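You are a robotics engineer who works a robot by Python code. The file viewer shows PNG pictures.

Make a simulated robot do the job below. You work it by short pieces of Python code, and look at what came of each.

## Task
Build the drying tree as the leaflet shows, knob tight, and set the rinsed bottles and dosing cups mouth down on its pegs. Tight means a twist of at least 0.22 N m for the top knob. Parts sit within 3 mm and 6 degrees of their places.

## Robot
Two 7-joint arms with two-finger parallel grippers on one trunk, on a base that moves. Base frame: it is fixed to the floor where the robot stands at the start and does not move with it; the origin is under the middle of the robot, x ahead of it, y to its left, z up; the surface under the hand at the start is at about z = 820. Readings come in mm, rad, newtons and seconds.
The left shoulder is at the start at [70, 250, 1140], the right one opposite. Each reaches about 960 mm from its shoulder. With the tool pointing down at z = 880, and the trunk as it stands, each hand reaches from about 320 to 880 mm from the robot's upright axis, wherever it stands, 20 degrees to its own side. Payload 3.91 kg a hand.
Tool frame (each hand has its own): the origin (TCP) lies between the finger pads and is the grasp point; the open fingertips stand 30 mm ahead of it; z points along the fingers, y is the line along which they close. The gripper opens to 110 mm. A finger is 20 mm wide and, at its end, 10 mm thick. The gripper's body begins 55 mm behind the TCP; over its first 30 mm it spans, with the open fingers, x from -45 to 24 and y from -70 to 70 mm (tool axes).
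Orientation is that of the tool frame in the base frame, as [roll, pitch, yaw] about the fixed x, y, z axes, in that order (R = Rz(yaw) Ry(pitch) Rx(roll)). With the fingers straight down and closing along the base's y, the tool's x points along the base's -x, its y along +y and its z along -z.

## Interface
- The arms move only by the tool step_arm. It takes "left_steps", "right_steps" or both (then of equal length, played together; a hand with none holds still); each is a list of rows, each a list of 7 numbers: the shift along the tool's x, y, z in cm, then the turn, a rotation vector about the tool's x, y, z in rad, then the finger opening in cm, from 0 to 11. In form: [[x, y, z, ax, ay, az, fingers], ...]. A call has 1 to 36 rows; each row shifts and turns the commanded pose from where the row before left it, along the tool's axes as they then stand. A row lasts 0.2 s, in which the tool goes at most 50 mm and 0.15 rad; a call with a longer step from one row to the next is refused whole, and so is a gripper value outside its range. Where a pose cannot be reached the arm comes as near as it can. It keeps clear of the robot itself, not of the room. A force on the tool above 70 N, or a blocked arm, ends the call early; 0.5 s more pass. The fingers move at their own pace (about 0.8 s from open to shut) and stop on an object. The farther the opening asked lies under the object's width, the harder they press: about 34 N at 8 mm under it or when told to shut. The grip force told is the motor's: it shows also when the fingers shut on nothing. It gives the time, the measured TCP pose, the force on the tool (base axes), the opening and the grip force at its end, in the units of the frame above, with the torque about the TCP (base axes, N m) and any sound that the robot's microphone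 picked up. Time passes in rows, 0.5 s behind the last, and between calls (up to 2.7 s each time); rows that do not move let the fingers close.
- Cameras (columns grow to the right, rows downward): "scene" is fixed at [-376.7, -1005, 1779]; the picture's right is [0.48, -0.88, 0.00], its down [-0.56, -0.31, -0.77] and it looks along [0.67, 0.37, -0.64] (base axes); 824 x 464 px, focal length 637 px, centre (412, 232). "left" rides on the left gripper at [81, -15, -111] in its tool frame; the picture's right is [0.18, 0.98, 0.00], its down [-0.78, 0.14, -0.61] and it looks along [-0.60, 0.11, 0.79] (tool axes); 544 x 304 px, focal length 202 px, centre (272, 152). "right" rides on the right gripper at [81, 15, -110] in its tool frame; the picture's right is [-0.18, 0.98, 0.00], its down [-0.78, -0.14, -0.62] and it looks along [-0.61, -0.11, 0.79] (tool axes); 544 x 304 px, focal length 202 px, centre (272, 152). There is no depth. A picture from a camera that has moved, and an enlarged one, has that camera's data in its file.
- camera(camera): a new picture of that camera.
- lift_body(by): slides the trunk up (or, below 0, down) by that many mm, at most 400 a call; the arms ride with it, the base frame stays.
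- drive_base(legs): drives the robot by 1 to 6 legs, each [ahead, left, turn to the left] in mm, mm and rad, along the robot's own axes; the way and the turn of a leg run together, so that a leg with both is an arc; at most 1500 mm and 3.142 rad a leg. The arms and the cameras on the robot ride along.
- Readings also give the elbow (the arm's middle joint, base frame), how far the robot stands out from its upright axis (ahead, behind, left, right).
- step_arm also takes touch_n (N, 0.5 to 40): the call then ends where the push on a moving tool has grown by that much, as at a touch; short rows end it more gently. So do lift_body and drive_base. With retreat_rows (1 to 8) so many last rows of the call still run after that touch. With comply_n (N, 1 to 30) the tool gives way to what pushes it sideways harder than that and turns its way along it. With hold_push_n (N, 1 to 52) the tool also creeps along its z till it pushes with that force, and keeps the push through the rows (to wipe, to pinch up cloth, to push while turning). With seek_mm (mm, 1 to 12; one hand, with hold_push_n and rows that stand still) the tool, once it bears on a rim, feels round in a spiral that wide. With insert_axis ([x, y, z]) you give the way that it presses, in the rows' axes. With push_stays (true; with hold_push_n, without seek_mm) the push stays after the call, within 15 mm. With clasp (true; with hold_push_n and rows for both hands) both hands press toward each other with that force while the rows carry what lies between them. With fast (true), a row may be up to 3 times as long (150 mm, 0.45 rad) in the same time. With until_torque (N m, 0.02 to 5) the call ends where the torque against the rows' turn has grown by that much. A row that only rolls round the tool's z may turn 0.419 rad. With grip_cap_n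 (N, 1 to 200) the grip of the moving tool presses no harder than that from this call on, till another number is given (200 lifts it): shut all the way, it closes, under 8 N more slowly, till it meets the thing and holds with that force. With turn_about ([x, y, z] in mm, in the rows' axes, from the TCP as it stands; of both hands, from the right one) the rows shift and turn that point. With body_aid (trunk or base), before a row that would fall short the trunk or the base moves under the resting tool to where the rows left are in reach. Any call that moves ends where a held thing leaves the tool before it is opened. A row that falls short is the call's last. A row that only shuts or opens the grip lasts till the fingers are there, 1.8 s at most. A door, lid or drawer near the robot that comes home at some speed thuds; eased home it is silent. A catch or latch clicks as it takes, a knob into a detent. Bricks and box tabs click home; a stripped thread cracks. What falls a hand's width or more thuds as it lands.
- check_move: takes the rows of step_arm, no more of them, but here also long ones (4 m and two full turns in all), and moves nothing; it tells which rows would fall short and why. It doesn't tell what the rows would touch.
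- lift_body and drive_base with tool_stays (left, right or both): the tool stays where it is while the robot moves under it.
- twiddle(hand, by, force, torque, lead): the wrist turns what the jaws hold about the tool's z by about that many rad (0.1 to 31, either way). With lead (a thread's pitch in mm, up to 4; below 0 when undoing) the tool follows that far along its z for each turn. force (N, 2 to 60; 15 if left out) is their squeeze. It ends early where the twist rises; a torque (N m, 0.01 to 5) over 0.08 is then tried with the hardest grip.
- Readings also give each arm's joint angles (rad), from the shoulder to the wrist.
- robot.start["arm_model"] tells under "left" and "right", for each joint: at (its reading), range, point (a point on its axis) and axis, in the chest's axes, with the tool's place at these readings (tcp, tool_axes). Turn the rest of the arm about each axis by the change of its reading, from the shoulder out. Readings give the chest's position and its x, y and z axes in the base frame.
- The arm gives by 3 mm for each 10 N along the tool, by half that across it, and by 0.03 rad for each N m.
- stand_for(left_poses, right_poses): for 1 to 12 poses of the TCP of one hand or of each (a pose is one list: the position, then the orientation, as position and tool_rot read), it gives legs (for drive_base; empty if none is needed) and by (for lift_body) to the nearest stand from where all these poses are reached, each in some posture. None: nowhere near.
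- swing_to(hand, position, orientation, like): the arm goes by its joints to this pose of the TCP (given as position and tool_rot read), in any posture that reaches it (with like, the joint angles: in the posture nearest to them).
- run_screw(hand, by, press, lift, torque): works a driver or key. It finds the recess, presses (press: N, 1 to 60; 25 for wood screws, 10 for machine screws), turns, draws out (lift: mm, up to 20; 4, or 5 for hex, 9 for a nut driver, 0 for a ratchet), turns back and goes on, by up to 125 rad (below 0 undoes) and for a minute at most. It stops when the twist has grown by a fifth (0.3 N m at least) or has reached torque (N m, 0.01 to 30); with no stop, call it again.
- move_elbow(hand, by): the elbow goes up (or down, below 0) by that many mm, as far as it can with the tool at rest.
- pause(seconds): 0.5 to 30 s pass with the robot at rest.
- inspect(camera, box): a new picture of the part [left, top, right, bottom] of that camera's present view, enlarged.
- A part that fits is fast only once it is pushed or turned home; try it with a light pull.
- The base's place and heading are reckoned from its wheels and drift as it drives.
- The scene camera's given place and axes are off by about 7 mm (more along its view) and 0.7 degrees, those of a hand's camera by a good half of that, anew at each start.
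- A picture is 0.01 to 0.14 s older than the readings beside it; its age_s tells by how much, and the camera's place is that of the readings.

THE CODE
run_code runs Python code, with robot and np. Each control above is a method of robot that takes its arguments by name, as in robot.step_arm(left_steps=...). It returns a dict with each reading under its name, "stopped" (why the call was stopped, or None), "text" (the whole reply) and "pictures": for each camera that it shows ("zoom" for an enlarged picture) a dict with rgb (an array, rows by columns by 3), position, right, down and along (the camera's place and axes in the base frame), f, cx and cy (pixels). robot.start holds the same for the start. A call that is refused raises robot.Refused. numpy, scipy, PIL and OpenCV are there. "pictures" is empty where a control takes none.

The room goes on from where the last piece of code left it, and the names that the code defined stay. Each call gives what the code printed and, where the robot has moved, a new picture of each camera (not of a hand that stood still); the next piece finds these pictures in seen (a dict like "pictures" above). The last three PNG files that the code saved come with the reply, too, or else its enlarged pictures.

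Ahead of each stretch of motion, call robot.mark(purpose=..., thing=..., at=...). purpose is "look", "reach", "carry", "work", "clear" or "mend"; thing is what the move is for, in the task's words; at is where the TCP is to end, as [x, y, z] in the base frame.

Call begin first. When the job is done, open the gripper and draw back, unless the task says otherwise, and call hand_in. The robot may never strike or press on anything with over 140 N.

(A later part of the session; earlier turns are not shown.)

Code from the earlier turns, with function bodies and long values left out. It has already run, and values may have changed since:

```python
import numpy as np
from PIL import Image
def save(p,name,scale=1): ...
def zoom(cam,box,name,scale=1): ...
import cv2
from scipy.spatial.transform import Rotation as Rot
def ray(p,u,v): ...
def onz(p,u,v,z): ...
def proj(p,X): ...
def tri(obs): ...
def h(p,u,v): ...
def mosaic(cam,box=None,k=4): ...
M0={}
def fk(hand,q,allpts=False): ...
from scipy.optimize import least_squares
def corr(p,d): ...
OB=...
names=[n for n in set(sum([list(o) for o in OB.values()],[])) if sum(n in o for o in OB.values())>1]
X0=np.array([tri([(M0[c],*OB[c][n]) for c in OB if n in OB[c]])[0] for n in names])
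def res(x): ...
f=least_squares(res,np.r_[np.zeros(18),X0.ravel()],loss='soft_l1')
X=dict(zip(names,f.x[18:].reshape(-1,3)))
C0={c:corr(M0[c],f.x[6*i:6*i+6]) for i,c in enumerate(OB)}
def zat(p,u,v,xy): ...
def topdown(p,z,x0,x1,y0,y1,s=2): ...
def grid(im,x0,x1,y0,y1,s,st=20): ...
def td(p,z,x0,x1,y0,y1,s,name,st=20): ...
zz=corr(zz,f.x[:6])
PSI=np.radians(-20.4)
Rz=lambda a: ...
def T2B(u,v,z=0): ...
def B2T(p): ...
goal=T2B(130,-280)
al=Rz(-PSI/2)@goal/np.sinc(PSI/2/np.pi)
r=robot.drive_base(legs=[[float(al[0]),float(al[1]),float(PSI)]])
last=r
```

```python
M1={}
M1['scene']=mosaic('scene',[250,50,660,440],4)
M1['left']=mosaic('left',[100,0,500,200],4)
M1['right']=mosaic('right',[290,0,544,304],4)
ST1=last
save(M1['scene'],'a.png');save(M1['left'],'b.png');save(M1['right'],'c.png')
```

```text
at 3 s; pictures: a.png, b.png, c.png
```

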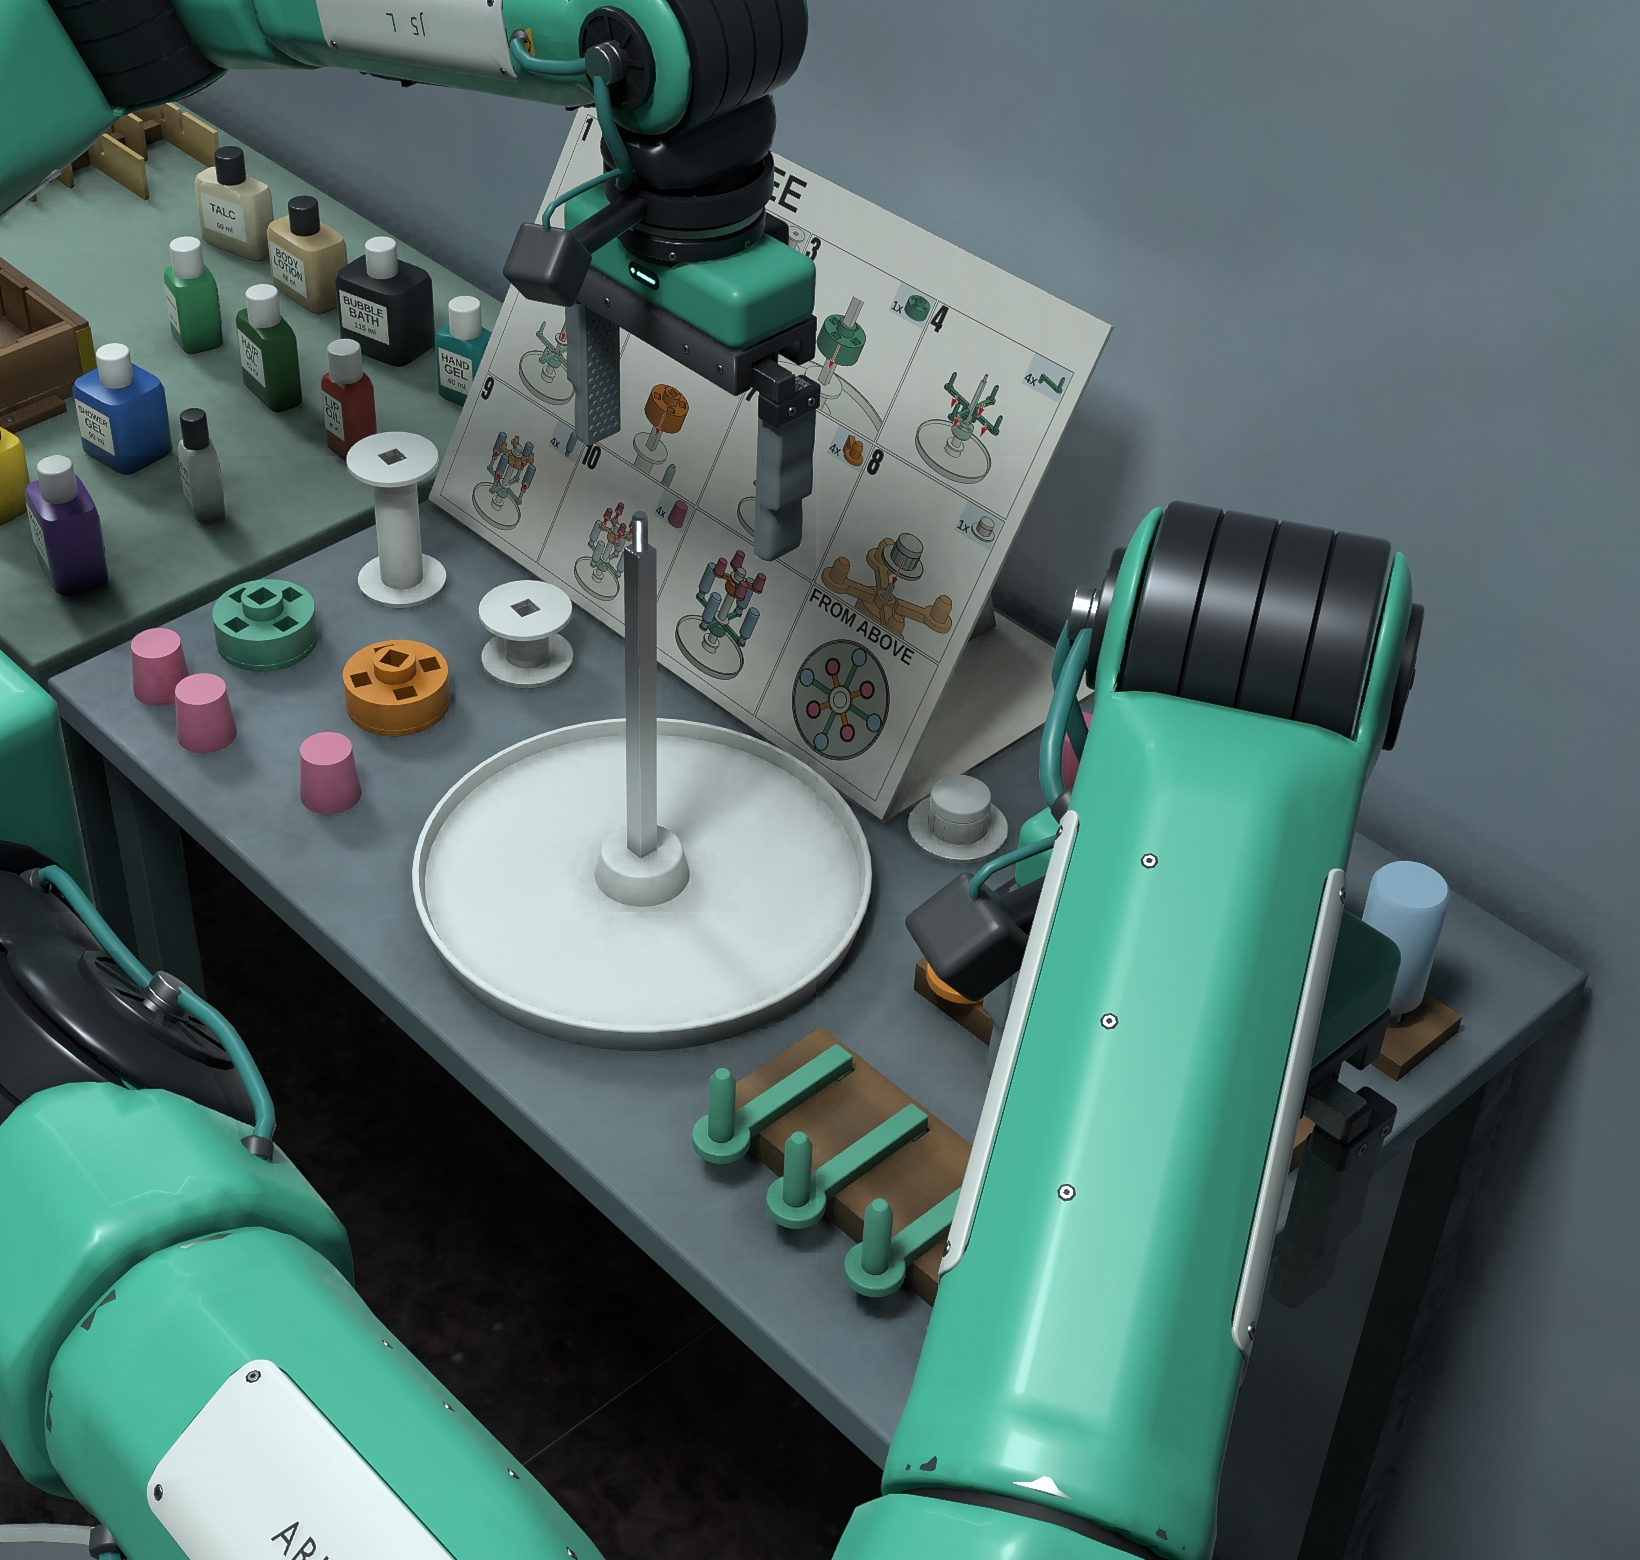

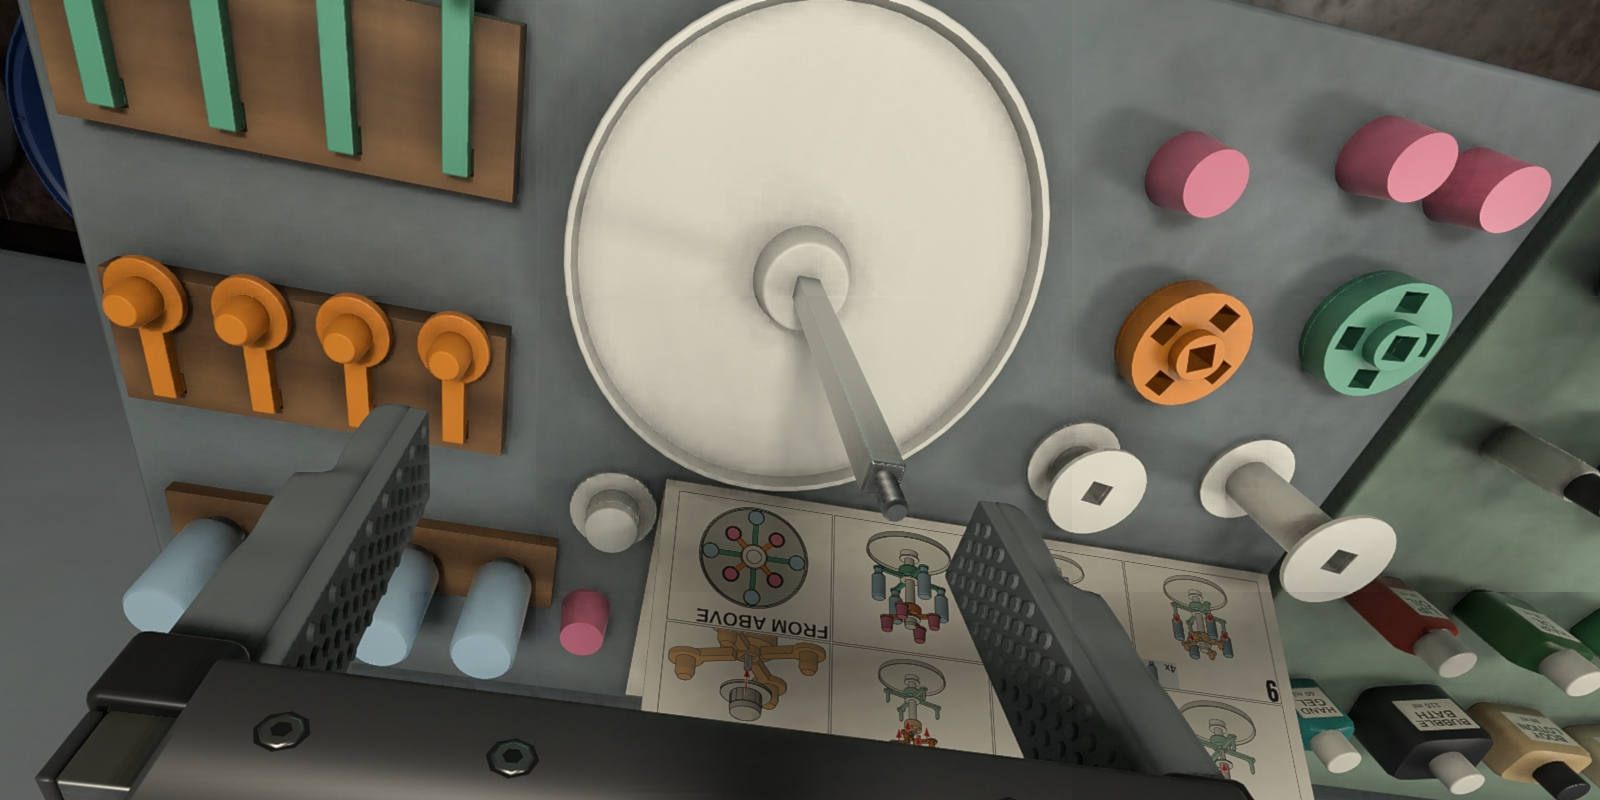

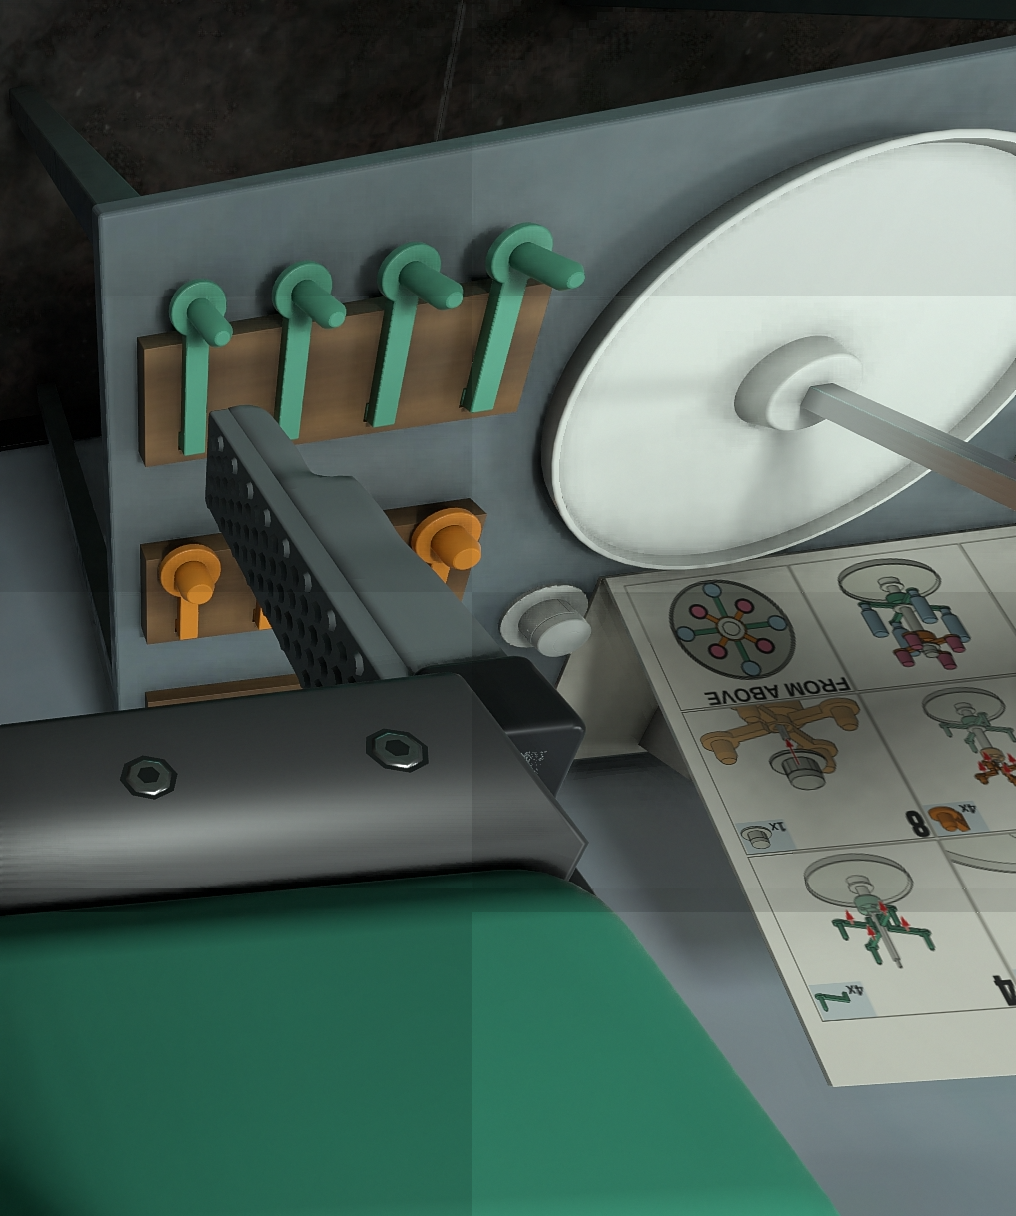

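```python
V={}  # name -> dict(cam,pic,old)
for c in('scene','left','right'):
    V[c+'0']=dict(cam=c,pic=M0[c],old=(c!='scene'));V[c+'1']=dict(cam=c,pic=M1[c],old=False)
PO={'scene0':dict(OB['scene'],o1=(967,938),b4=(1409,884),b2=(1218,765),b1=(1130,710),b3=(1311,823),stud=(639,517),pb=(642,844),cupD=(1072,726)),'right0':dict(OB['right'],b4=(218,755),pb=(773,497)),'left0':dict(OB['left'],oh=(644,298),cupA=(589,92)),
'scene1':dict(ls=(394,456),sp=(525,608),gh=(261,595),oh=(395,658),cupA=(327,748),lbl=(431,500)),
'left1':dict(ls=(1339,561),sp=(1097,493),gh=(1400,349),oh=(1197,359),cupA=(1216,182),cupB=(1422,166),cupC=(1516,199),cupD=(582,637),knob=(611,528),lc=(754,557),lbr=(666,481),stud=(895,512),o1=(443,361),o2=(340,344),o3=(233,327),o4=(122,310),grFL=(513,202),grFR=(56,112),boNL=(558,548),boNR=(166,493),b1=(482,655),b4=(155,610),pb=(803,287),lbl=(1270,574)),
'right1':dict(FR=(97,211),g1=(574,278),g2=(452,299),g3=(335,317),g4=(222,337),o1=(467,556),o4=(199,592),knob=(566,636),lc=(732,629),lbr=(604,578),grFR=(145,466),grFL=(517,411),orNR=(141,546))}
P={};PR={}
def par(n,v,s=None):
    P[n]=float(v)
    if s: PR[n]=(float(v),s)
for c in('scene','left','right'):
    for i in range(6): par(f'{c}.{i}',0,((5,.008) if c=='scene' else (2.5,.004))[i//3])
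for i,s in enumerate((8,8,.015)): par(f'odo.{i}',0,s)
def addview(n):
    if V[n]['cam']!='scene':
        for i in range(6): par(f'{n}.{i}',0,(.5,.0015)[i//3])
for n in V: addview(n)
def vcam(n,P=P):
    v=V[n];c=v['cam'];d=np.array([P[f'{c}.{i}']+P.get(f'{n}.{i}',0) for i in range(6)]);q=corr(v['pic'],d)
    if v['old']:
        R=Rz(P['odo.2']);q['position']=R@q['position']+[P['odo.0'],P['odo.1'],0]
        for k in('right','down','along'):q[k]=R@q[k]
    return q
names=[n for n in set(sum([list(o) for o in PO.values()],[])) if sum(n in o for o in PO.values())>1]
X0=np.array([tri([(V[c]['pic'],*PO[c][n]) for c in PO if n in PO[c]])[0] for n in names])
keys=list(P)
def res(x):
    Q=dict(zip(keys,x));X_=x[len(keys):].reshape(-1,3);r=[]
    for c in PO:
        p=vcam(c,Q);ns=[n for n in PO[c] if n in names]
        r+=list(((proj(p,X_[[names.index(n) for n in ns]])-np.array([PO[c][n] for n in ns]))/1.5).ravel())
    r+=[(Q[k]-PR[k][0])/PR[k][1] for k in PR]
    r+=[(X_[names.index(a),2]-X_[names.index(b),2])/.3 for a,b in[('g1','g4'),('o1','o4'),('cupA','cupC'),('cupA','cupD'),('FL','FR'),('b1','b4'),('gh','oh')]]
    return np.array(r)
f=least_squares(res,np.r_[[P[k] for k in keys],X0.ravel()],loss='soft_l1',x_scale='jac')
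P.update(dict(zip(keys,f.x)));X=dict(zip(names,f.x[len(keys):].reshape(-1,3)))
print(f.cost)
def showcal():
    for c in('scene','left','right'):print(c,np.array([P[f'{c}.{i}'] for i in range(6)])*[1,1,1,57.3,57.3,57.3])
    print('odo',P['odo.0'],P['odo.1'],P['odo.2'])
showcal()
for n in sorted(X): print(n,X[n],B2T(X[n]))
```

```text
52.4639707313179
scene [-3.58  7.03 -2.48 -0.09  0.07  0.58]
left [-2.06  1.38 -1.52  0.09  0.12  0.14]
right [ 3.05 -0.4   1.67  0.19  0.07 -0.5 ]
odo 2.470851642941204 1.4394631983892798 -0.006047333809029625
FL [ 498.54 -108.61  813.07] [505.13  71.98 813.07]
FR [ 230.58 -814.31  813.04] [ 499.96 -682.86  813.04]
b1 [ 657.36 -726.91  914.25] [ 869.51 -452.18  914.25]
b4 [ 591.95 -894.98  914.29] [ 866.79 -632.51  914.29]
boNL [ 645.92 -688.16  827.73] [ 845.28 -419.85  827.73]
boNR [ 559.06 -914.29  830.88] [ 842.7  -662.07  830.88]
cupA [ 490.63 -319.16  850.02] [ 571.11 -128.12  850.02]
cupB [ 501.33 -224.66  849.24] [548.19 -35.82 849.24]
cupC [ 524.72 -175.71  849.95] [553.06  18.21 849.95]
cupD [ 705.37 -683.53  850.07] [ 899.39 -394.79  850.07]
g1 [ 344.83 -643.54  887.52] [ 547.52 -482.98  887.52]
g2 [ 326.86 -692.24  886.56] [ 547.66 -534.88  886.56]
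g3 [ 308.12 -740.96  887.15] [ 547.08 -587.09  887.15]
g4 [ 289.71 -789.53  887.57] [ 546.75 -639.03  887.57]
gh [ 593.19 -204.47  849.68] [627.26  15.12 849.68]
grFL [ 440.8  -651.59  835.44] [ 640.28 -457.08  835.44]
grFR [ 365.98 -846.12  836.62] [ 637.96 -665.48  836.62]
knob [ 628.56 -646.94  844.31] [ 814.64 -387.27  844.31]
lbl [ 761.63 -215.72  820.82] [789.06  63.29 820.82]
lbr [ 613.81 -609.33  821.9 ] [ 787.71 -357.16  821.9 ]
lc [ 654.23 -561.75  861.61] [ 809.01 -298.47  861.61]
ls [ 680.67 -248.04  912.45] [724.44   4.78 912.45]
o1 [ 501.35 -702.44  867.51] [ 714.76 -483.63  867.51]
o2 [ 483.7  -750.72  866.12] [ 715.04 -535.03  866.12]
o3 [ 465.39 -799.77  866.1 ] [ 714.98 -587.39  866.1 ]
o4 [ 446.88 -848.36  867.47] [ 714.57 -639.38  867.47]
oh [ 579.21 -309.67  849.64] [650.83 -88.35 849.64]
orNR [ 428.79 -868.5   835.62] [ 704.63 -664.57  835.62]
pb [ 502.78 -514.93  850.6 ] [ 650.74 -307.38  850.6 ]
sp [ 649.96 -356.25  855.7 ] [ 733.38 -107.35  855.7 ]
stud [ 509.43 -512.34 1060.19] [ 656.07 -302.63 1060.19]
at 3 s; pictures: none, as the robot has not moved
```

```python
from scipy.ndimage import map_coordinates, gaussian_filter
from scipy.sparse import lil_matrix
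def xy(n,p): par(n+'.x',p[0],5);par(n+'.y',p[1],5)
for n in('sp','ls','gh','oh','cupA','cupB','cupC','cupD','knob','g1','g2','g3','g4','o1','o2','o3','o4','b1','b4'): xy(n,X[n])
xy('b2',(2*X['b1']+X['b4'])/3);xy('b3',(X['b1']+2*X['b4'])/3)
xy('tray',(505.5,-514));xy('post',(508,-513))
for n,v in dict(sp=-21,ls=-20,gh=-13,oh=3,post=-20,g1=-20.4,g2=-20.4,g3=-20.4,g4=-20.4,o1=-20.4,o2=-20.4,o3=-20.4,o4=-20.4).items(): par(n+'.a',np.radians(v),.2)
for n,v in {'sp.z':855.7,'ls.z':912.4,'gh.z':850,'oh.z':850,'cup.z':850,'knob.z':844.3,'knob.zf':819,'g.z':843.5,'o.z':843.5,'b.z':914.3,'tray.z':832,'post.z':1042,'post.zs':1060,'post.zb':847,
 'r.fl':28,'r.hub':30,'r.boss':12,'h.boss':8,'s.hole':13.2,'s.sock':12,'r.sock':20.5,'r.cup':14.3,'r.knob':15,'r.gd':14.3,'r.od':19,'w.bar':11.2,'l.g':84.5,'l.o':53,'h.gp':43.5,'h.op':23.5,'r.gt':3.3,'r.ot':6.5,'r.bt':18,'r.tray':125,'s.post':12,'r.stud':3.5}.items(): par(n,v,4)
def circ(c,r,n=40,a0=0,a1=2*np.pi):
    t=a0+(a1-a0)*(np.arange(n)+.5)/n;e=np.stack([np.cos(t),np.sin(t),0*t],1)
    return np.array(c)+r*e,np.stack([-e[:,1],e[:,0],0*t],1)
def seg(a,b,n=6,m=.15):
    a=np.array(a,float);b=np.array(b,float);t=np.linspace(m,1-m,n)[:,None]
    return a+(b-a)*t,np.tile((b-a)/np.linalg.norm(b-a),(n,1))
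def cat(*L): return np.concatenate([l[0] for l in L]),np.concatenate([l[1] for l in L])
E=lambda a:np.array([np.cos(a),np.sin(a),0.])
ZZ=np.array([0,0,1.])
def sq(c,s,a,n=5):
    K=[np.array(c)+s/np.sqrt(2)*E(a+np.pi/4+k*np.pi/2) for k in range(5)]
    return cat(*[seg(K[k],K[k+1],n,.2) for k in range(4)])
def ctr(Q,n,z): return np.array([Q[n+'.x'],Q[n+'.y'],z])
def m_spacer(n): return lambda Q:cat(circ(ctr(Q,n,Q[n+'.z']),Q['r.fl']),sq(ctr(Q,n,Q[n+'.z']),Q['s.hole'],Q[n+'.a']))
def m_hub(n,off):
    def f(Q):
        c=ctr(Q,n,Q[n+'.z']);b=c-ZZ*Q['h.boss'];a=Q[n+'.a']
        return cat(sq(c,Q['s.hole'],a),circ(c,Q['r.boss'],20),circ(b,Q['r.hub']),*[sq(b+Q['r.sock']*E(a+off+k*np.pi/2),Q['s.sock'],a+off,4) for k in range(4)])
    return f
def m_arm(n,k):
    def f(Q):
        c=ctr(Q,n,Q[k+'.z']);a=Q[n+'.a'];e=E(a);w=E(a+np.pi/2)*Q['w.bar']/2;L=Q['l.'+k];rd=Q[f'r.{k}d']
        return cat(circ(c,rd,24,a+.6,a+2*np.pi-.6),seg(c+e*rd+w,c+e*L+w,12,.08),seg(c+e*rd-w,c+e*L-w,12,.08),seg(c+e*L+w,c+e*L-w,5,.2),circ(c+ZZ*Q[f'h.{k}p'],Q[f'r.{k}t'],12))
    return f
def m_post(n):
    def f(Q):
        t=ctr(Q,n,Q['post.z']);b=ctr(Q,'tray',Q['post.zb']);a=Q[n+'.a'];s=Q['s.post']
        return cat(*[seg(b+s/np.sqrt(2)*E(a+np.pi/4+k*np.pi/2),t+s/np.sqrt(2)*E(a+np.pi/4+k*np.pi/2),24,.03) for k in range(4)],sq(t,s,a),sq(b,s,a),circ(ctr(Q,n,Q['post.zs']),Q['r.stud'],12))
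    return f
MOD={'sp':m_spacer('sp'),'ls':m_spacer('ls'),'gh':m_hub('gh',0),'oh':m_hub('oh',np.pi/4),'post':m_post('post'),
 'tray':lambda Q:circ(ctr(Q,'tray',Q['tray.z']),Q['r.tray'],90),
 'knob':lambda Q:circ(ctr(Q,'knob',Q['knob.zf']),Q['r.fl'])}
for n in('cupA','cupB','cupC','cupD'): MOD[n]=(lambda n:lambda Q:circ(ctr(Q,n,Q['cup.z']),Q['r.cup'],30))(n)
for i in'1234':
    MOD['g'+i]=m_arm('g'+i,'g');MOD['o'+i]=m_arm('o'+i,'o');MOD['b'+i]=(lambda n:lambda Q:circ(ctr(Q,n,Q['b.z']),Q['r.bt'],30))('b'+i)
def overlay(p,pts,name,box=None,s=1,col=None):
    im=np.asarray(p['rgb']).astype(np.uint8)
    if box is None: box=[0,0,im.shape[1],im.shape[0]]
    l,t,r_,b=[int(x) for x in box];l=max(l,0);t=max(t,0)
    im=cv2.resize(im[t:b,l:r_],None,fx=s,fy=s,interpolation=cv2.INTER_CUBIC).copy()
    for i,q in enumerate(pts):
        for u,v in np.atleast_2d(q):
            if abs(u)<1e4 and abs(v)<1e4: cv2.circle(im,(int(((u-l)*s-.5)*16),int(((v-t)*s-.5)*16)),16,[(255,0,0),(0,0,255),(255,255,0)][i%3],-1,cv2.LINE_AA,4)
    if name: Image.fromarray(im).save(name)
    return im
for vn,fn in(('left1','a.png'),('scene1','b.png')):
    p=vcam(vn);overlay(p,[proj(p,np.concatenate([m(P)[0] for m in MOD.values()]))],fn,box=None if vn=='left1' else [100,400,1100,1100],s=1 if vn=='left1' else 1.6)
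```

```text
at 3 s; pictures: a.png, b.png
```

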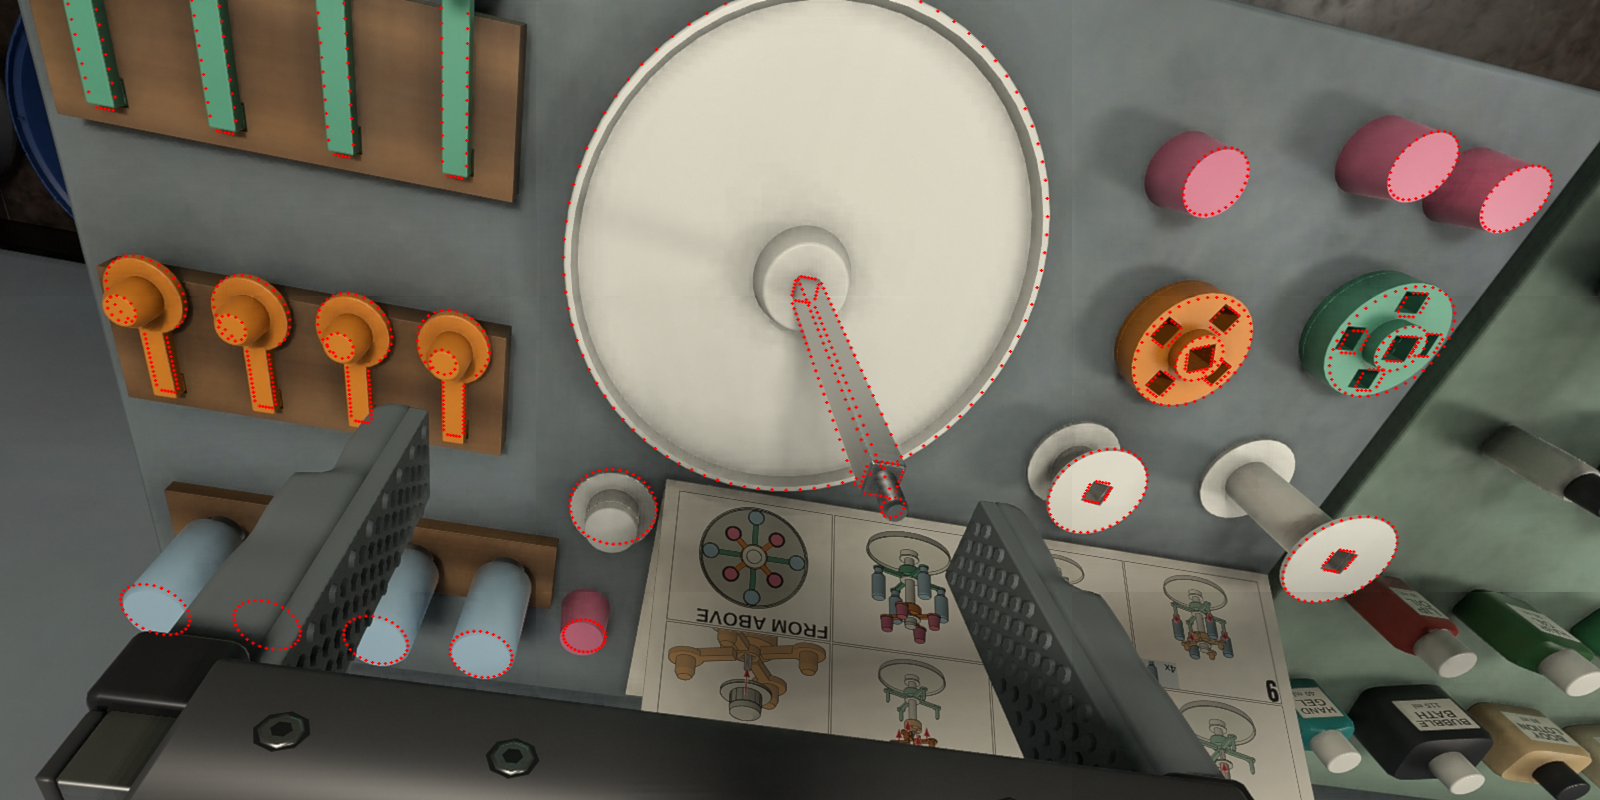

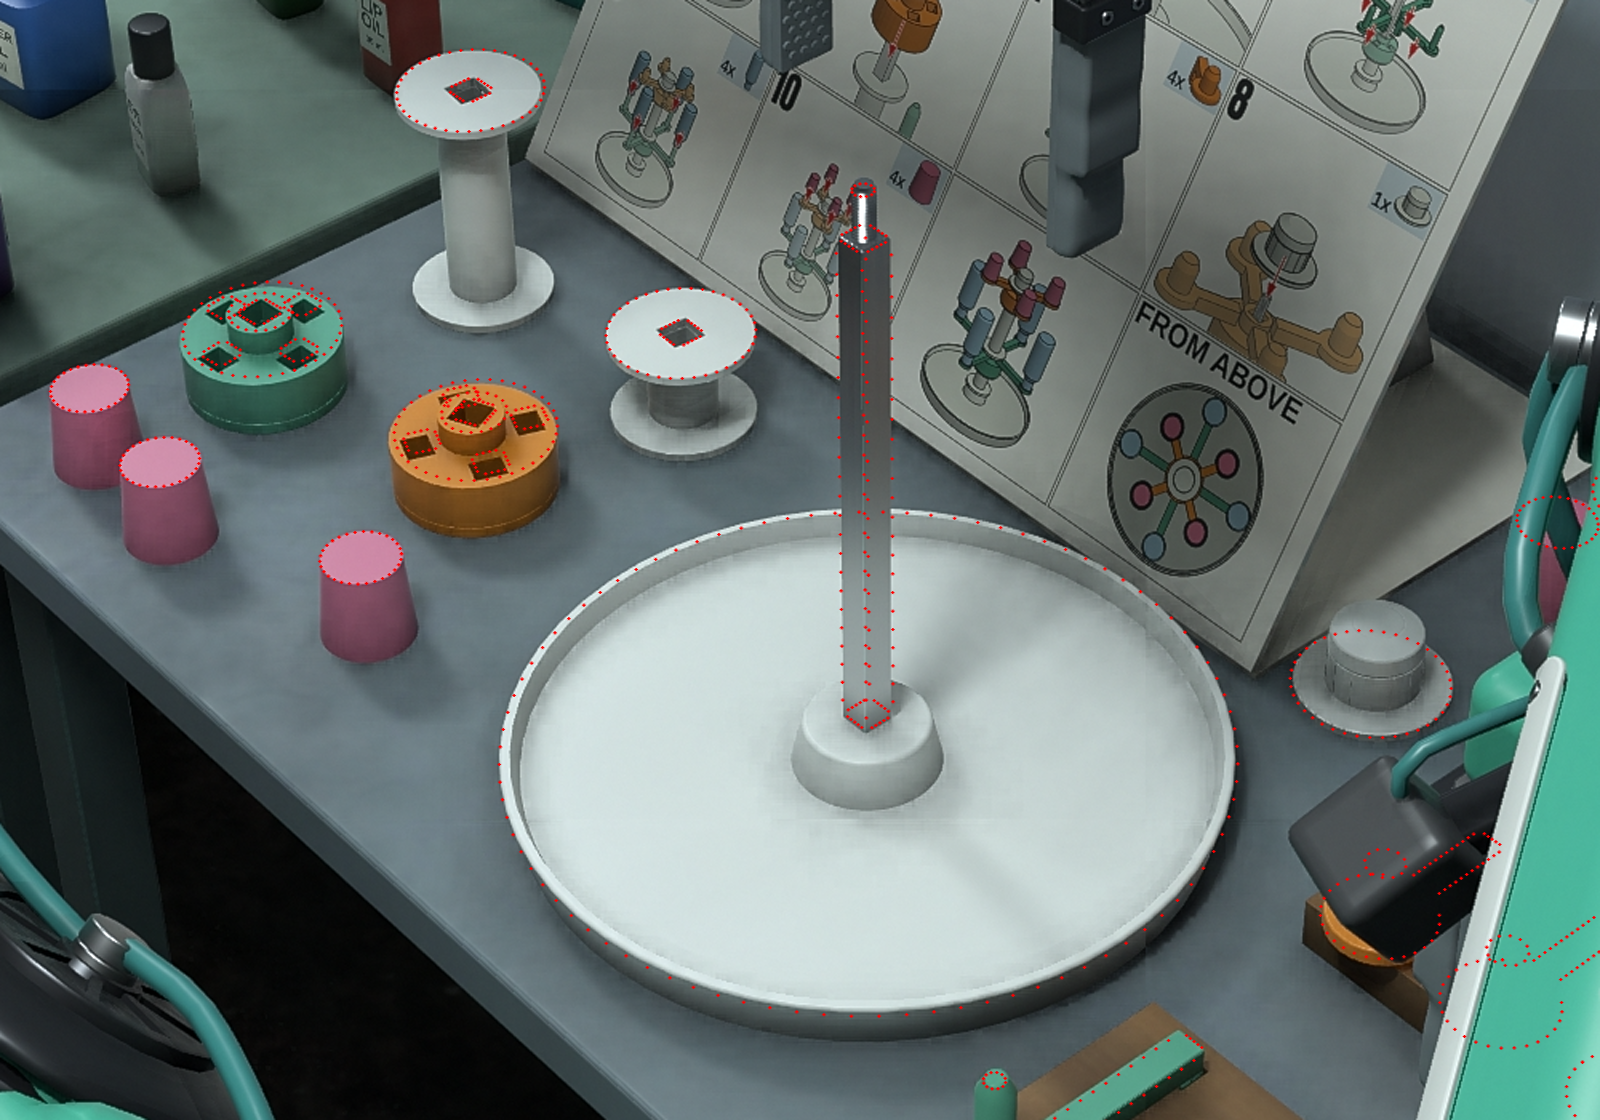

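```python
def pose(r,hand): return np.array(r[hand+'_position'],float),Rot.from_euler('xyz',r[hand+'_tool_rot']).as_matrix()
def gboxes(g):
    B=[((-24,-62,-108),(24,62,-55)),((-42,-42,-200),(42,42,-108))]
    for s in(1,-1):
        for x,t0,t1,z0,z1 in((10,0,10,3,30),(10,0,17,-40,3),(13,-2,20,-75,-40)):
            y=sorted([s*(g/2+t0),s*(g/2+t1)]);B.append(((-x,y[0],z0),(x,y[1],z1)))
    return B
def raybox(o,D,lo,hi):
    with np.errstate(divide='ignore',invalid='ignore'):
        t0=(np.array(lo)-o)/D;t1=(np.array(hi)-o)/D
    a=np.nanmax(np.minimum(t0,t1),1);b=np.nanmin(np.maximum(t0,t1),1)
    return (a<b)&(b>0)&(a<1)
def segdist(o,Xs,a,b):
    ts=np.linspace(0,1,12)[:,None];best=np.full(len(Xs),1e9);D=Xs-o
    for c in a+(b-a)*ts:
        t=np.clip(D@(c-o)/(D*D).sum(1),0,1);best=np.minimum(best,np.linalg.norm(o+D*t[:,None]-c,axis=1))
    return best
def armpts(st,hand):
    T,Rt,Pj,A=fk(hand,st[hand+'_joint angles'],True);Rc=np.array(st['chest axes']).T
    return Pj@Rc.T+st['chest position']
def robot_occ(st,cam,o,Xs):
    occ=np.zeros(len(Xs),bool)
    for hand in('left','right'):
        p,R=pose(st,hand);ol=R.T@(o-p);D=(Xs-o)@R
        B=gboxes(st[hand+'_finger_gap'])
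        if cam!=hand:
            sy=15 if hand=='right' else -15;B.append(((40,sy-20,-148),(115,sy+20,-98)))
            J=armpts(st,hand)
            for a,b,rad in((J[1],J[3],72),(J[3],J[5],62)): occ|=segdist(o,Xs,a,b)<rad
        for lo,hi in B: occ|=raybox(ol,D,np.array(lo)-2.5,np.array(hi)+2.5)
    return occ
def raycyl(o,Xs,c,r,z0,z1):
    D=Xs-o;oc=o[:2]-c[:2];a=(D[:,:2]**2).sum(1);b=D[:,:2]@oc;cc=oc@oc-r*r;di=b*b-a*cc
    ok=di>0;s=np.sqrt(np.maximum(di,0));t0=(-b-s)/a;t1=(-b+s)/a
    ta=(z0-o[2])/D[:,2];tb=(z1-o[2])/D[:,2]
    lo=np.maximum(t0,np.minimum(ta,tb));hi=np.minimum(t1,np.maximum(ta,tb))
    return ok&(lo<hi)&(hi>0)&(lo<1-1.5/np.linalg.norm(D,axis=1))
def cyls(Q):
    L=[('post',ctr(Q,'post',0),9,Q['post.zb'],Q['post.z']),('stud',ctr(Q,'post',0),4.5,Q['post.z'],Q['post.zs']-1)]
    for n in('gh','oh'):L.append((n+'b',ctr(Q,n,0),Q['r.boss']+.2,Q[n+'.z']-Q['h.boss'],Q[n+'.z']-.8))
    for i in'1234':
        L.append(('',ctr(Q,'g'+i,0),7,Q['g.z'],Q['g.z']+Q['h.gp']-7));L.append(('',ctr(Q,'o'+i,0),10.5,Q['o.z'],Q['o.z']+Q['h.op']-7));L.append(('',ctr(Q,'b'+i,0),20.5,835,Q['b.z']-4))
    L.append(('',ctr(Q,'knob',0),17,Q['knob.zf'],Q['knob.zf']+25));return L
V['scene0']['st']=V['left0']['st']=V['right0']['st']=robot.start
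V['scene1']['st']=V['left1']['st']=V['right1']['st']=ST1
def smooth(v):
    if 'sm' not in v: v['sm']=cv2.GaussianBlur(np.asarray(v['pic']['rgb']).astype(np.float32),(0,0),1.0)
    return v['sm']
def edges(img,p,Xs,Ts,wmm,minw=2.5,thr=3.):
    uv=proj(p,Xs);t=proj(p,Xs+Ts*.1)-uv;t/=np.linalg.norm(t,axis=1,keepdims=True)+1e-12;n=np.stack([-t[:,1],t[:,0]],1)
    dep=(Xs-p['position'])@p['along'];w=np.maximum(wmm*p['f']/np.abs(dep),minw);H,W=img.shape[:2]
    ok=(dep>20)&(uv[:,0]>w+3)&(uv[:,0]<W-w-3)&(uv[:,1]>w+3)&(uv[:,1]<H-w-3)
    out=uv.copy()
    if not ok.any(): return out,n,ok
    wm=float(np.ceil(min(w[ok].max(),60)))+2;s=np.arange(-wm,wm+.01,.5);prof=0
    for k in(-2,-1,0,1,2):
        S=(uv[:,None]+n[:,None]*s[None,:,None]+t[:,None]*k-.5);S=np.clip(np.nan_to_num(S),-1e4,1e4).astype(np.float32)
        prof=prof+cv2.remap(img,S[...,0],S[...,1],cv2.INTER_LINEAR,borderMode=cv2.BORDER_REPLICATE)/5
    g=np.linalg.norm(prof[:,4:]-prof[:,:-4],axis=2)/2;s=s[2:-2]
    pk=np.zeros_like(g,bool);pk[:,1:-1]=(g[:,1:-1]>=g[:,:-2])&(g[:,1:-1]>g[:,2:])
    sc=np.where(pk&(np.abs(s)[None]<=w[:,None])&(g>thr),np.sqrt(g)*np.exp(-.5*(s[None]/(w[:,None]*.6))**2),0)
    j=np.clip(sc.argmax(1),1,len(s)-2);i=np.arange(len(j));ok&=sc.max(1)>0
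    a,b,c=g[i,j-1],g[i,j],g[i,j+1];d=.5*(a-c)/np.minimum(a-2*b+c,-1e-6)
    out=uv+n*(s[j]+.5*np.clip(d,-1,1))[:,None]
    return out,n,ok
def visible(vn,mn,Xs,p):
    v=V[vn];o=p['position'];ok=~robot_occ(v['st'],v['cam'],o,Xs)
    for nm,c,r,z0,z1 in v.get('cyls',None) or cyls(P):
        if nm=='post' and mn.startswith('post'):
            ok&=~raycyl(o,Xs,c,5.2,z0,z1-1);continue
        if nm=='stud' and mn.startswith('post'): r=3.5
        ok&=~raycyl(o,Xs,c,r,z0,z1)
    return ok
def fit(views,free,wmm,extra=None,verbose=True,sig=1.0):
    data=[]
    for vn in views:
        p=vcam(vn)
        for mn in V[vn]['mods']:
            Xs,Ts=MOD[mn](P);vis=visible(vn,mn,Xs,p)
            if vis.sum()<4: continue
            e,n,ok=edges(smooth(V[vn]),p,Xs,Ts,wmm);ok&=vis
            if ok.sum()>3: data.append((vn,mn,ok,e[ok],n[ok]))
    pk=[k for k in free if k in PR]
    def res(x,split=False):
        Q=dict(P);Q.update(zip(free,x));cams={vn:vcam(vn,Q) for vn in views};mm={mn:MOD[mn](Q)[0] for mn in set(d[1] for d in data)}
        r=[((proj(cams[vn],mm[mn][ok])-e)*n).sum(1) for vn,mn,ok,e,n in data]
        if split: return r
        r=np.concatenate(r)/sig;r=np.sign(r)*np.sqrt(np.log1p(r*r))*.5
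        pr=[(Q[k]-PR[k][0])/PR[k][1] for k in pk]
        return np.r_[r,pr,extra(Q) if extra else []]
    f=least_squares(res,[P[k] for k in free],x_scale='jac',max_nfev=15)
    P.update(zip(free,f.x));rs=res(f.x,True)
    if verbose:
        for vn in views:
            a=[r for r,d in zip(rs,data) if d[0]==vn]
            if a: a=np.concatenate(a);print(vn,len(a),'med|r| %.2f'%np.median(np.abs(a)),end='; ')
        print()
    fit.data=data;fit.rs=rs;fit.f=f
for vn in V: V[vn]['mods']=list(MOD)
for k,v in {'h.boss':10,'l.o':56,'tray.z':835,'l.g':84}.items(): par(k,v,4)
ex=lambda Q:[(Q['post.x']-Q['tray.x'])/.3,(Q['post.y']-Q['tray.y'])/.3,(Q['gh.z']-Q['oh.z'])/.2,(Q['g.z']-Q['o.z'])/.2]
import time;t=time.time()
for w in(3,2,1.2): fit(list(V),list(P),w,ex);print(time.time()-t)
showcal();print({k:round(v*(57.3 if k.endswith('.a') else 1),2) for k,v in P.items() if not k[-1].isdigit()})
```

```text
scene0 860 med|r| 0.17; scene1 747 med|r| 0.12; left0 502 med|r| 0.12; left1 1048 med|r| 0.15; right0 678 med|r| 0.20; right1 407 med|r| 0.16; 
11.800490856170654
scene0 851 med|r| 0.12; scene1 754 med|r| 0.10; left0 496 med|r| 0.12; left1 1047 med|r| 0.12; right0 710 med|r| 0.11; right1 412 med|r| 0.10; 
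21.361008882522583
scene0 838 med|r| 0.12; scene1 749 med|r| 0.09; left0 480 med|r| 0.10; left1 1035 med|r| 0.11; right0 703 med|r| 0.10; right1 411 med|r| 0.10; 
27.548054456710815
scene [-9.32  5.46 -3.71 -0.14  0.29  0.52]
left [-3.92 -0.4  -1.32 -0.01  0.29  0.16]
right [ 3.35 -1.47  2.71  0.26  0.07 -0.39]
odo 2.5356418366945563 1.2115714569327296 -0.0054419442919595735
{'sp.x': np.float64(650.38), 'sp.y': np.float64(-356.07), 'ls.x': np.float64(682.25), 'ls.y': np.float64(-245.89), 'gh.x': np.float64(592.15), 'gh.y': np.float64(-204.87), 'oh.x': np.float64(578.24), 'oh.y': np.float64(-308.89), 'cupA.x': np.float64(490.74), 'cupA.y': np.float64(-319.21), 'cupB.x': np.float64(501.2), 'cupB.y': np.float64(-225.13), 'cupC.x': np.float64(524.12), 'cupC.y': np.float64(-176.12), 'cupD.x': np.float64(706.9), 'cupD.y': np.float64(-685.9), 'knob.x': np.float64(630.37), 'knob.y': np.float64(-647.23), 'g1.x': np.float64(345.48), 'g1.y': np.float64(-642.8), 'g2.x': np.float64(326.94), 'g2.y': np.float64(-691.41), 'g3.x': np.float64(308.48), 'g3.y': np.float64(-740.05), 'g4.x': np.float64(290.02), 'g4.y': np.float64(-788.7), 'o1.x': np.float64(502.38), 'o1.y': np.float64(-702.37), 'o2.x': np.float64(483.94), 'o2.y': np.float64(-751.02), 'o3.x': np.float64(465.47), 'o3.y': np.float64(-799.66), 'o4.x': np.float64(447.0), 'o4.y': np.float64(-848.28), 'b1.x': np.float64(658.42), 'b1.y': np.float64(-727.47), 'b4.x': np.float64(594.61), 'b4.y': np.float64(-895.82), 'b2.x': np.float64(637.16), 'b2.y': np.float64(-783.62), 'b3.x': np.float64(615.86), 'b3.y': np.float64(-839.74), 'tray.x': np.float64(504.6), 'tray.y': np.float64(-513.84), 'post.x': np.float64(504.66), 'post.y': np.float64(-514.02), 'sp.a': np.float64(-27.23), 'ls.a': np.float64(-25.58), 'gh.a': np.float64(-15.59), 'oh.a':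 np.float64(3.18), 'post.a': np.float64(-20.28), 'g1.a': np.float64(-20.74), 'g2.a': np.float64(-20.78), 'g3.a': np.float64(-20.78), 'g4.a': np.float64(-20.79), 'o1.a': np.float64(-20.75), 'o2.a': np.float64(-20.8), 'o3.a': np.float64(-20.74), 'o4.a': np.float64(-20.77), 'sp.z': np.float64(855.43), 'ls.z': np.float64(910.39), 'gh.z': np.float64(849.77), 'oh.z': np.float64(849.8), 'cup.z': np.float64(850.01), 'knob.z': np.float64(844.3), 'knob.zf': np.float64(819.18), 'g.z': np.float64(845.35), 'o.z': np.float64(845.29), 'b.z': np.float64(913.81), 'tray.z': np.float64(834.86), 'post.z': np.float64(1045.17), 'post.zs': np.float64(1064.47), 'post.zb': np.float64(845.8), 'r.fl': np.float64(27.89), 'r.hub': np.float64(30.94), 'r.boss': np.float64(12.32), 'h.boss': np.float64(10.19), 's.hole': np.float64(13.16), 's.sock': np.float64(12.38), 'r.sock': np.float64(20.01), 'r.cup': np.float64(14.54), 'r.knob': np.float64(15.0), 'r.gd': np.float64(13.74), 'r.od': np.float64(18.83), 'w.bar': np.float64(11.62), 'l.g': np.float64(82.77), 'l.o': np.float64(54.9), 'h.gp': np.float64(42.24), 'h.op': np.float64(22.22), 'r.gt': np.float64(3.49), 'r.ot': np.float64(7.62), 'r.bt': np.float64(17.19), 'r.tray': np.float64(124.36), 's.post': np.float64(11.39), 'r.stud': np.float64(3.82)}
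at 3 s; pictures: none, as the robot has not moved
```

```python
from scipy.interpolate import PchipInterpolator
from scipy.ndimage import gaussian_filter1d
rad=np.radians;deg=np.degrees
def Rt(phi,th=0):
    phi=rad(phi);th=rad(th);s,c=np.sin(th),np.cos(th)
    x=np.array([c*np.cos(phi),c*np.sin(phi),s]);z=np.array([s*np.cos(phi),s*np.sin(phi),-c])
    return np.stack([x,np.cross(z,x),z],1)
def phith(R):
    y=R[:,1];phi=np.arctan2(y[0],-y[1]);return deg(phi),deg(np.arctan2(R[:,2]@E(phi),-R[2,2]))
S={'r':last,'phi':{'left':159.3,'right':159.3},'g':{'left':11.,'right':11.}}
def cur(hand):
    p,R=pose(S['r'],hand);ph,th=phith(R);ph+=360*np.round((S['phi'][hand]-ph)/360);return p,R,ph,th
def plan(hand,wps,vmax=45,wmax=.145,rnd=20,nmin=1,vend=None):
    """wps: (pos,phi,theta,grip_cm); rounded polyline with eased ends -> rows"""
    p0,R0,ph,th=cur(hand)
    K=np.array([[*p0,ph,th,S['g'][hand]]]+[[*w[0],w[1],w[2],w[3]] for w in wps],float)
    d=np.diff(K,axis=0);L=np.maximum(np.maximum(np.linalg.norm(d[:,:3],axis=1)/vmax,rad(np.hypot(d[:,3],d[:,4]))/wmax),1e-3)
    s=np.r_[0,np.cumsum(L)];N=2000;ss=np.linspace(0,s[-1],N);C=np.stack([np.interp(ss,s,K[:,i]) for i in range(6)],1)
    if len(wps)>1 and rnd>0:
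        sg=rnd/vmax/s[-1]*N;pad=min(int(4*sg)+1,N-1)
        Cp=np.r_[2*C[0]-C[pad:0:-1],C,2*C[-1]-C[-2:-pad-2:-1]];C2=gaussian_filter1d(Cp,sg,axis=0,mode='nearest')[pad:pad+N];C2[0]=C[0];C2[-1]=C[-1];C=C2
    T=s[-1];n=max(int(np.ceil(T+(1.6 if T>1.5 else .6 if T>.6 else 0))),nmin)
    w=np.ones(n)
    if n>=3: w[0]=.55;w[-1]=.35
    if n>=5: w[1]=.9;w[-2]=.7
    u=np.r_[0,np.cumsum(w)]/w.sum()*s[-1];Q=np.stack([np.interp(u,ss,C[:,i]) for i in range(6)],1)
    err=Rot.from_matrix(Rt(ph,th).T@R0).as_rotvec()
    Rs=[Rt(q[3],q[4])@Rot.from_rotvec(err*(1-k/n)).as_matrix() for k,q in enumerate(Q)]
    rows=[[*(Rs[k].T@(Q[k+1,:3]-Q[k,:3])/10),*Rot.from_matrix(Rs[k].T@Rs[k+1]).as_rotvec(),float(np.clip(Q[k+1,5],0,11))] for k in range(n)]
    plan.Q=Q;plan.Rs=Rs
    return [[float(x) for x in r] for r in rows]
def brief(r,hand):
    p,R=pose(r,hand);ph,th=phith(R)
    print(hand,'t',r['clock'],'pos',p,'phi/th %.1f %.1f'%(ph,th),'F',r[hand+'_contact_force'],'T',r[hand+'_torque'],'gap',r[hand+'_finger_gap'],r[hand+'_gripper_force'],'stopped:',r['stopped'])
    known=('clock','left_','right_','trunk travel','robot x','stands out','chest ')
    for l in r['text'].split('\n'):
        if not l.startswith(known) and l.strip(): print('   ',l)
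def step(hand,rows,phi=None,**kw):
    r=robot.step_arm(**{hand+'_steps':rows},**kw);S['r']=r;S['g'][hand]=rows[-1][6]
    if phi is not None: S['phi'][hand]=phi
    brief(r,hand);return r
def chk(hand,rows):
    return robot.check_move(**{hand+'_steps':rows})['text']
def go(hand,wps,kw={},**pk):
    rows=plan(hand,wps,**pk);t=chk(hand,rows[:36])
    if go.ok not in t: print('CHECK:',t);raise Exception('not reachable')
    while len(rows)>36:
        r=step(hand,rows[:30],**kw);rows=rows[30:]
        if r['stopped']: raise Exception('stopped')
    return step(hand,rows,phi=wps[-1][1],**kw)
sp=ctr(P,'sp',P['sp.z']-2);R=Rt(339.5,50);zt=R[:,2]
pre=sp-zt*(15+55)
wps=[(T2B(630,-230,1150),239,5,10),(T2B(625,-120,990),330,44,8.5),(pre,339.5,50,8)]
rows=plan('left',wps);print(len(rows),np.abs(np.array(rows)).max(0));print(chk('left',rows))
for q in plan.Q[::2]:print(B2T(q[:3]),q[3:])
```

```text
26 [ 1.35  1.39  4.    0.08  0.06  0.14 10.94]
every row is in reach
[ 621.08 -371.3  1160.8 ] [159.22   0.17  11.  ]
[ 622.39 -350.5  1159.21] [170.97   0.88  10.85]
[ 624.2  -321.8  1157.02] [187.17   1.86  10.65]
[ 626.01 -293.11 1154.82] [203.37   2.84  10.45]
[ 627.83 -264.42 1152.63] [219.57   3.82  10.24]
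[ 629.58 -235.98 1149.87] [235.73   4.93  10.04]
[ 629.34 -215.57 1129.01] [250.94  10.12   9.8 ]
[ 628.52 -197.54 1102.78] [265.85  16.51   9.56]
[ 627.7  -179.51 1076.56] [280.77  22.9    9.31]
[ 626.89 -161.48 1050.33] [295.69  29.29   9.07]
[ 626.07 -143.45 1024.1 ] [310.6   35.69   8.82]
[ 625.7  -125.49  997.39] [325.45  42.07   8.57]
[ 656.47 -112.54  937.68] [335.43  47.43   8.21]
[ 680.08 -106.94  898.43] [339.5  50.    8. ]
at 3 s; pictures: scene
```

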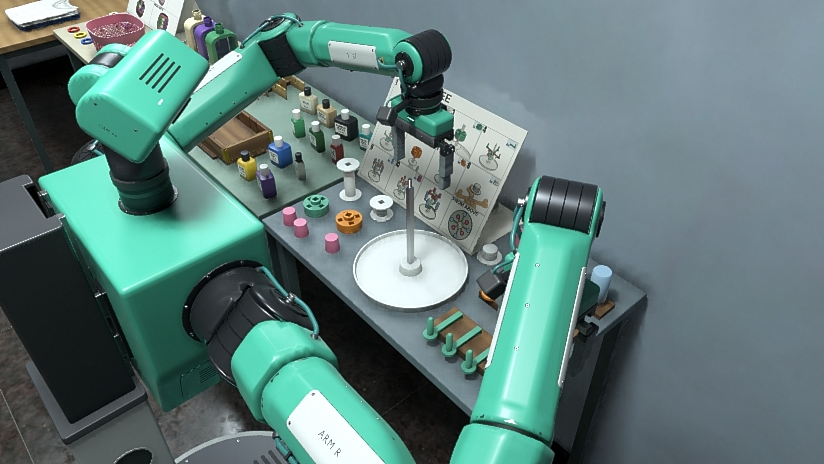

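```python
go.ok='every row is in reach'
def boxpts(lo,hi,d=6):
    ax=[np.linspace(a,b,max(2,int((b-a)/d)+1)) for a,b in zip(lo,hi)];G=np.stack(np.meshgrid(*ax,indexing='ij'),-1).reshape(-1,3)
    return G[((G==np.array(lo))|(G==np.array(hi))).any(1)]
BULGE=[((-45,-70,-85),(24,70,-55))]
def gpts(hand,g):
    out={}
    B=gboxes(g);out['fing']=np.concatenate([boxpts(*b,4) for b in B[2:]]);out['body']=np.concatenate([boxpts(*B[0])]+[boxpts(*b) for b in BULGE])
    out['wrist']=np.concatenate([circ((0,0,z),r,30)[0] for z,r in[(-108,40),(-120,42),(-135,44),(-150,48),(-170,52),(-190,55),(-215,50),(-235,35)]])
    sy=1 if hand=='right' else -1;al=np.array([-.61,-.11*sy,.79]);ri=np.array([-.18*sy,.98,0]);dn=np.cross(al,ri)
    out['cam']=np.r_[boxpts((-17,-17,-32),(17,17,2),4)@np.array([ri,dn,al])+[81,15*sy,-110],boxpts((35,-10+8*sy,-145),(85,10+8*sy,-122))]
    return out
TZ=815
def W_init():
    W={}
    for n,r,z in[('sp',28,P['sp.z']),('ls',28,P['ls.z']),('cupA',17.5,850),('cupB',17.5,850),('cupC',17.5,850),('cupD',17.5,850),('knob',28,846)]: W[n]=[(ctr(P,n,0),r,TZ,z)]
    for n in('gh','oh'):W[n]=[(ctr(P,n,0),31,TZ,840),(ctr(P,n,0),12.5,TZ,850)]
    for i in'1234':
        W['g'+i]=[(ctr(P,'g'+i,0),6.5,TZ,888),(ctr(P,'g'+i,0),14,TZ,845.5)];W['o'+i]=[(ctr(P,'o'+i,0),10,TZ,868),(ctr(P,'o'+i,0),19,TZ,845.5)];W['b'+i]=[(ctr(P,'b'+i,0),20,TZ,914)]
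    W['post']=[(ctr(P,'post',0),8.5,TZ,1045.5),(ctr(P,'post',0),4,TZ,1065)];W['tray']=[(ctr(P,'post',0),125,TZ,835)]
    W['purple']=[(T2B(572,153),26,TZ,901)];W['drops']=[(T2B(670,152),15,TZ,897)];W['lipoil']=[(T2B(790,135),20,TZ,900)]
    return W
W=W_init()
def sdf(Xs,obs):
    d=np.full(len(Xs),1e9)
    for c,r,z0,z1 in obs:
        a=np.linalg.norm(Xs[:,:2]-c[:2],axis=1)-r;b=np.maximum(z0-Xs[:,2],Xs[:,2]-z1)
        d=np.minimum(d,np.hypot(np.maximum(a,0),np.maximum(b,0))+np.minimum(np.maximum(a,b),0))
    return d
def clear(hand,Q,skip=(),lim=25,held=None):
    res={};Q=np.atleast_2d(Q)
    if len(Q)>1: Q=np.stack([np.interp(np.arange(0,len(Q)-.99,.34),np.arange(len(Q)),Q[:,i]) for i in range(6)],1)
    for k,q in enumerate(Q):
        R=Rt(q[3],q[4]);G=gpts(hand,max(q[5]*10,clear.g))
        if held is not None: G['held']=held
        for part,pts in G.items():
            Xs=pts@R.T+q[:3];T=Xs@Rz(PSI)
            D={n:sdf(Xs,o).min() for n,o in W.items() if n not in skip}
            D['table']=(Xs[:,2]-TZ).min()
            dl=np.maximum(-((T[:,0]-787)*np.cos(rad(28))-(T[:,2]-822)*np.sin(rad(28))),np.maximum(np.maximum(-358-T[:,1],T[:,1]-64),T[:,2]-1090));D['leaflet']=dl.min();D['wall']=(1000-T[:,0]).min()
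            for n,d in D.items():
                if d<res.get((part,n),(lim,))[0]: res[(part,n)]=(round(float(d),1),round(k*.34,1))
    print('clearance',res)
clear.g=0
clear('left',np.r_[plan.Q,[[*(sp-zt*15),339.5,50,7.5]]])
print('leaflet top',B2T(tri([(vcam('scene1'),1112,326),(vcam('right1'),831,1085)])[0]))
```

```text
clearance {('fing', 'sp'): (9.9, 26.9), ('body', 'oh'): (18.9, 26.9)}
leaflet top [ 938.95 -356.11 1079.08]
at 3 s; pictures: none, as the robot has not moved
```

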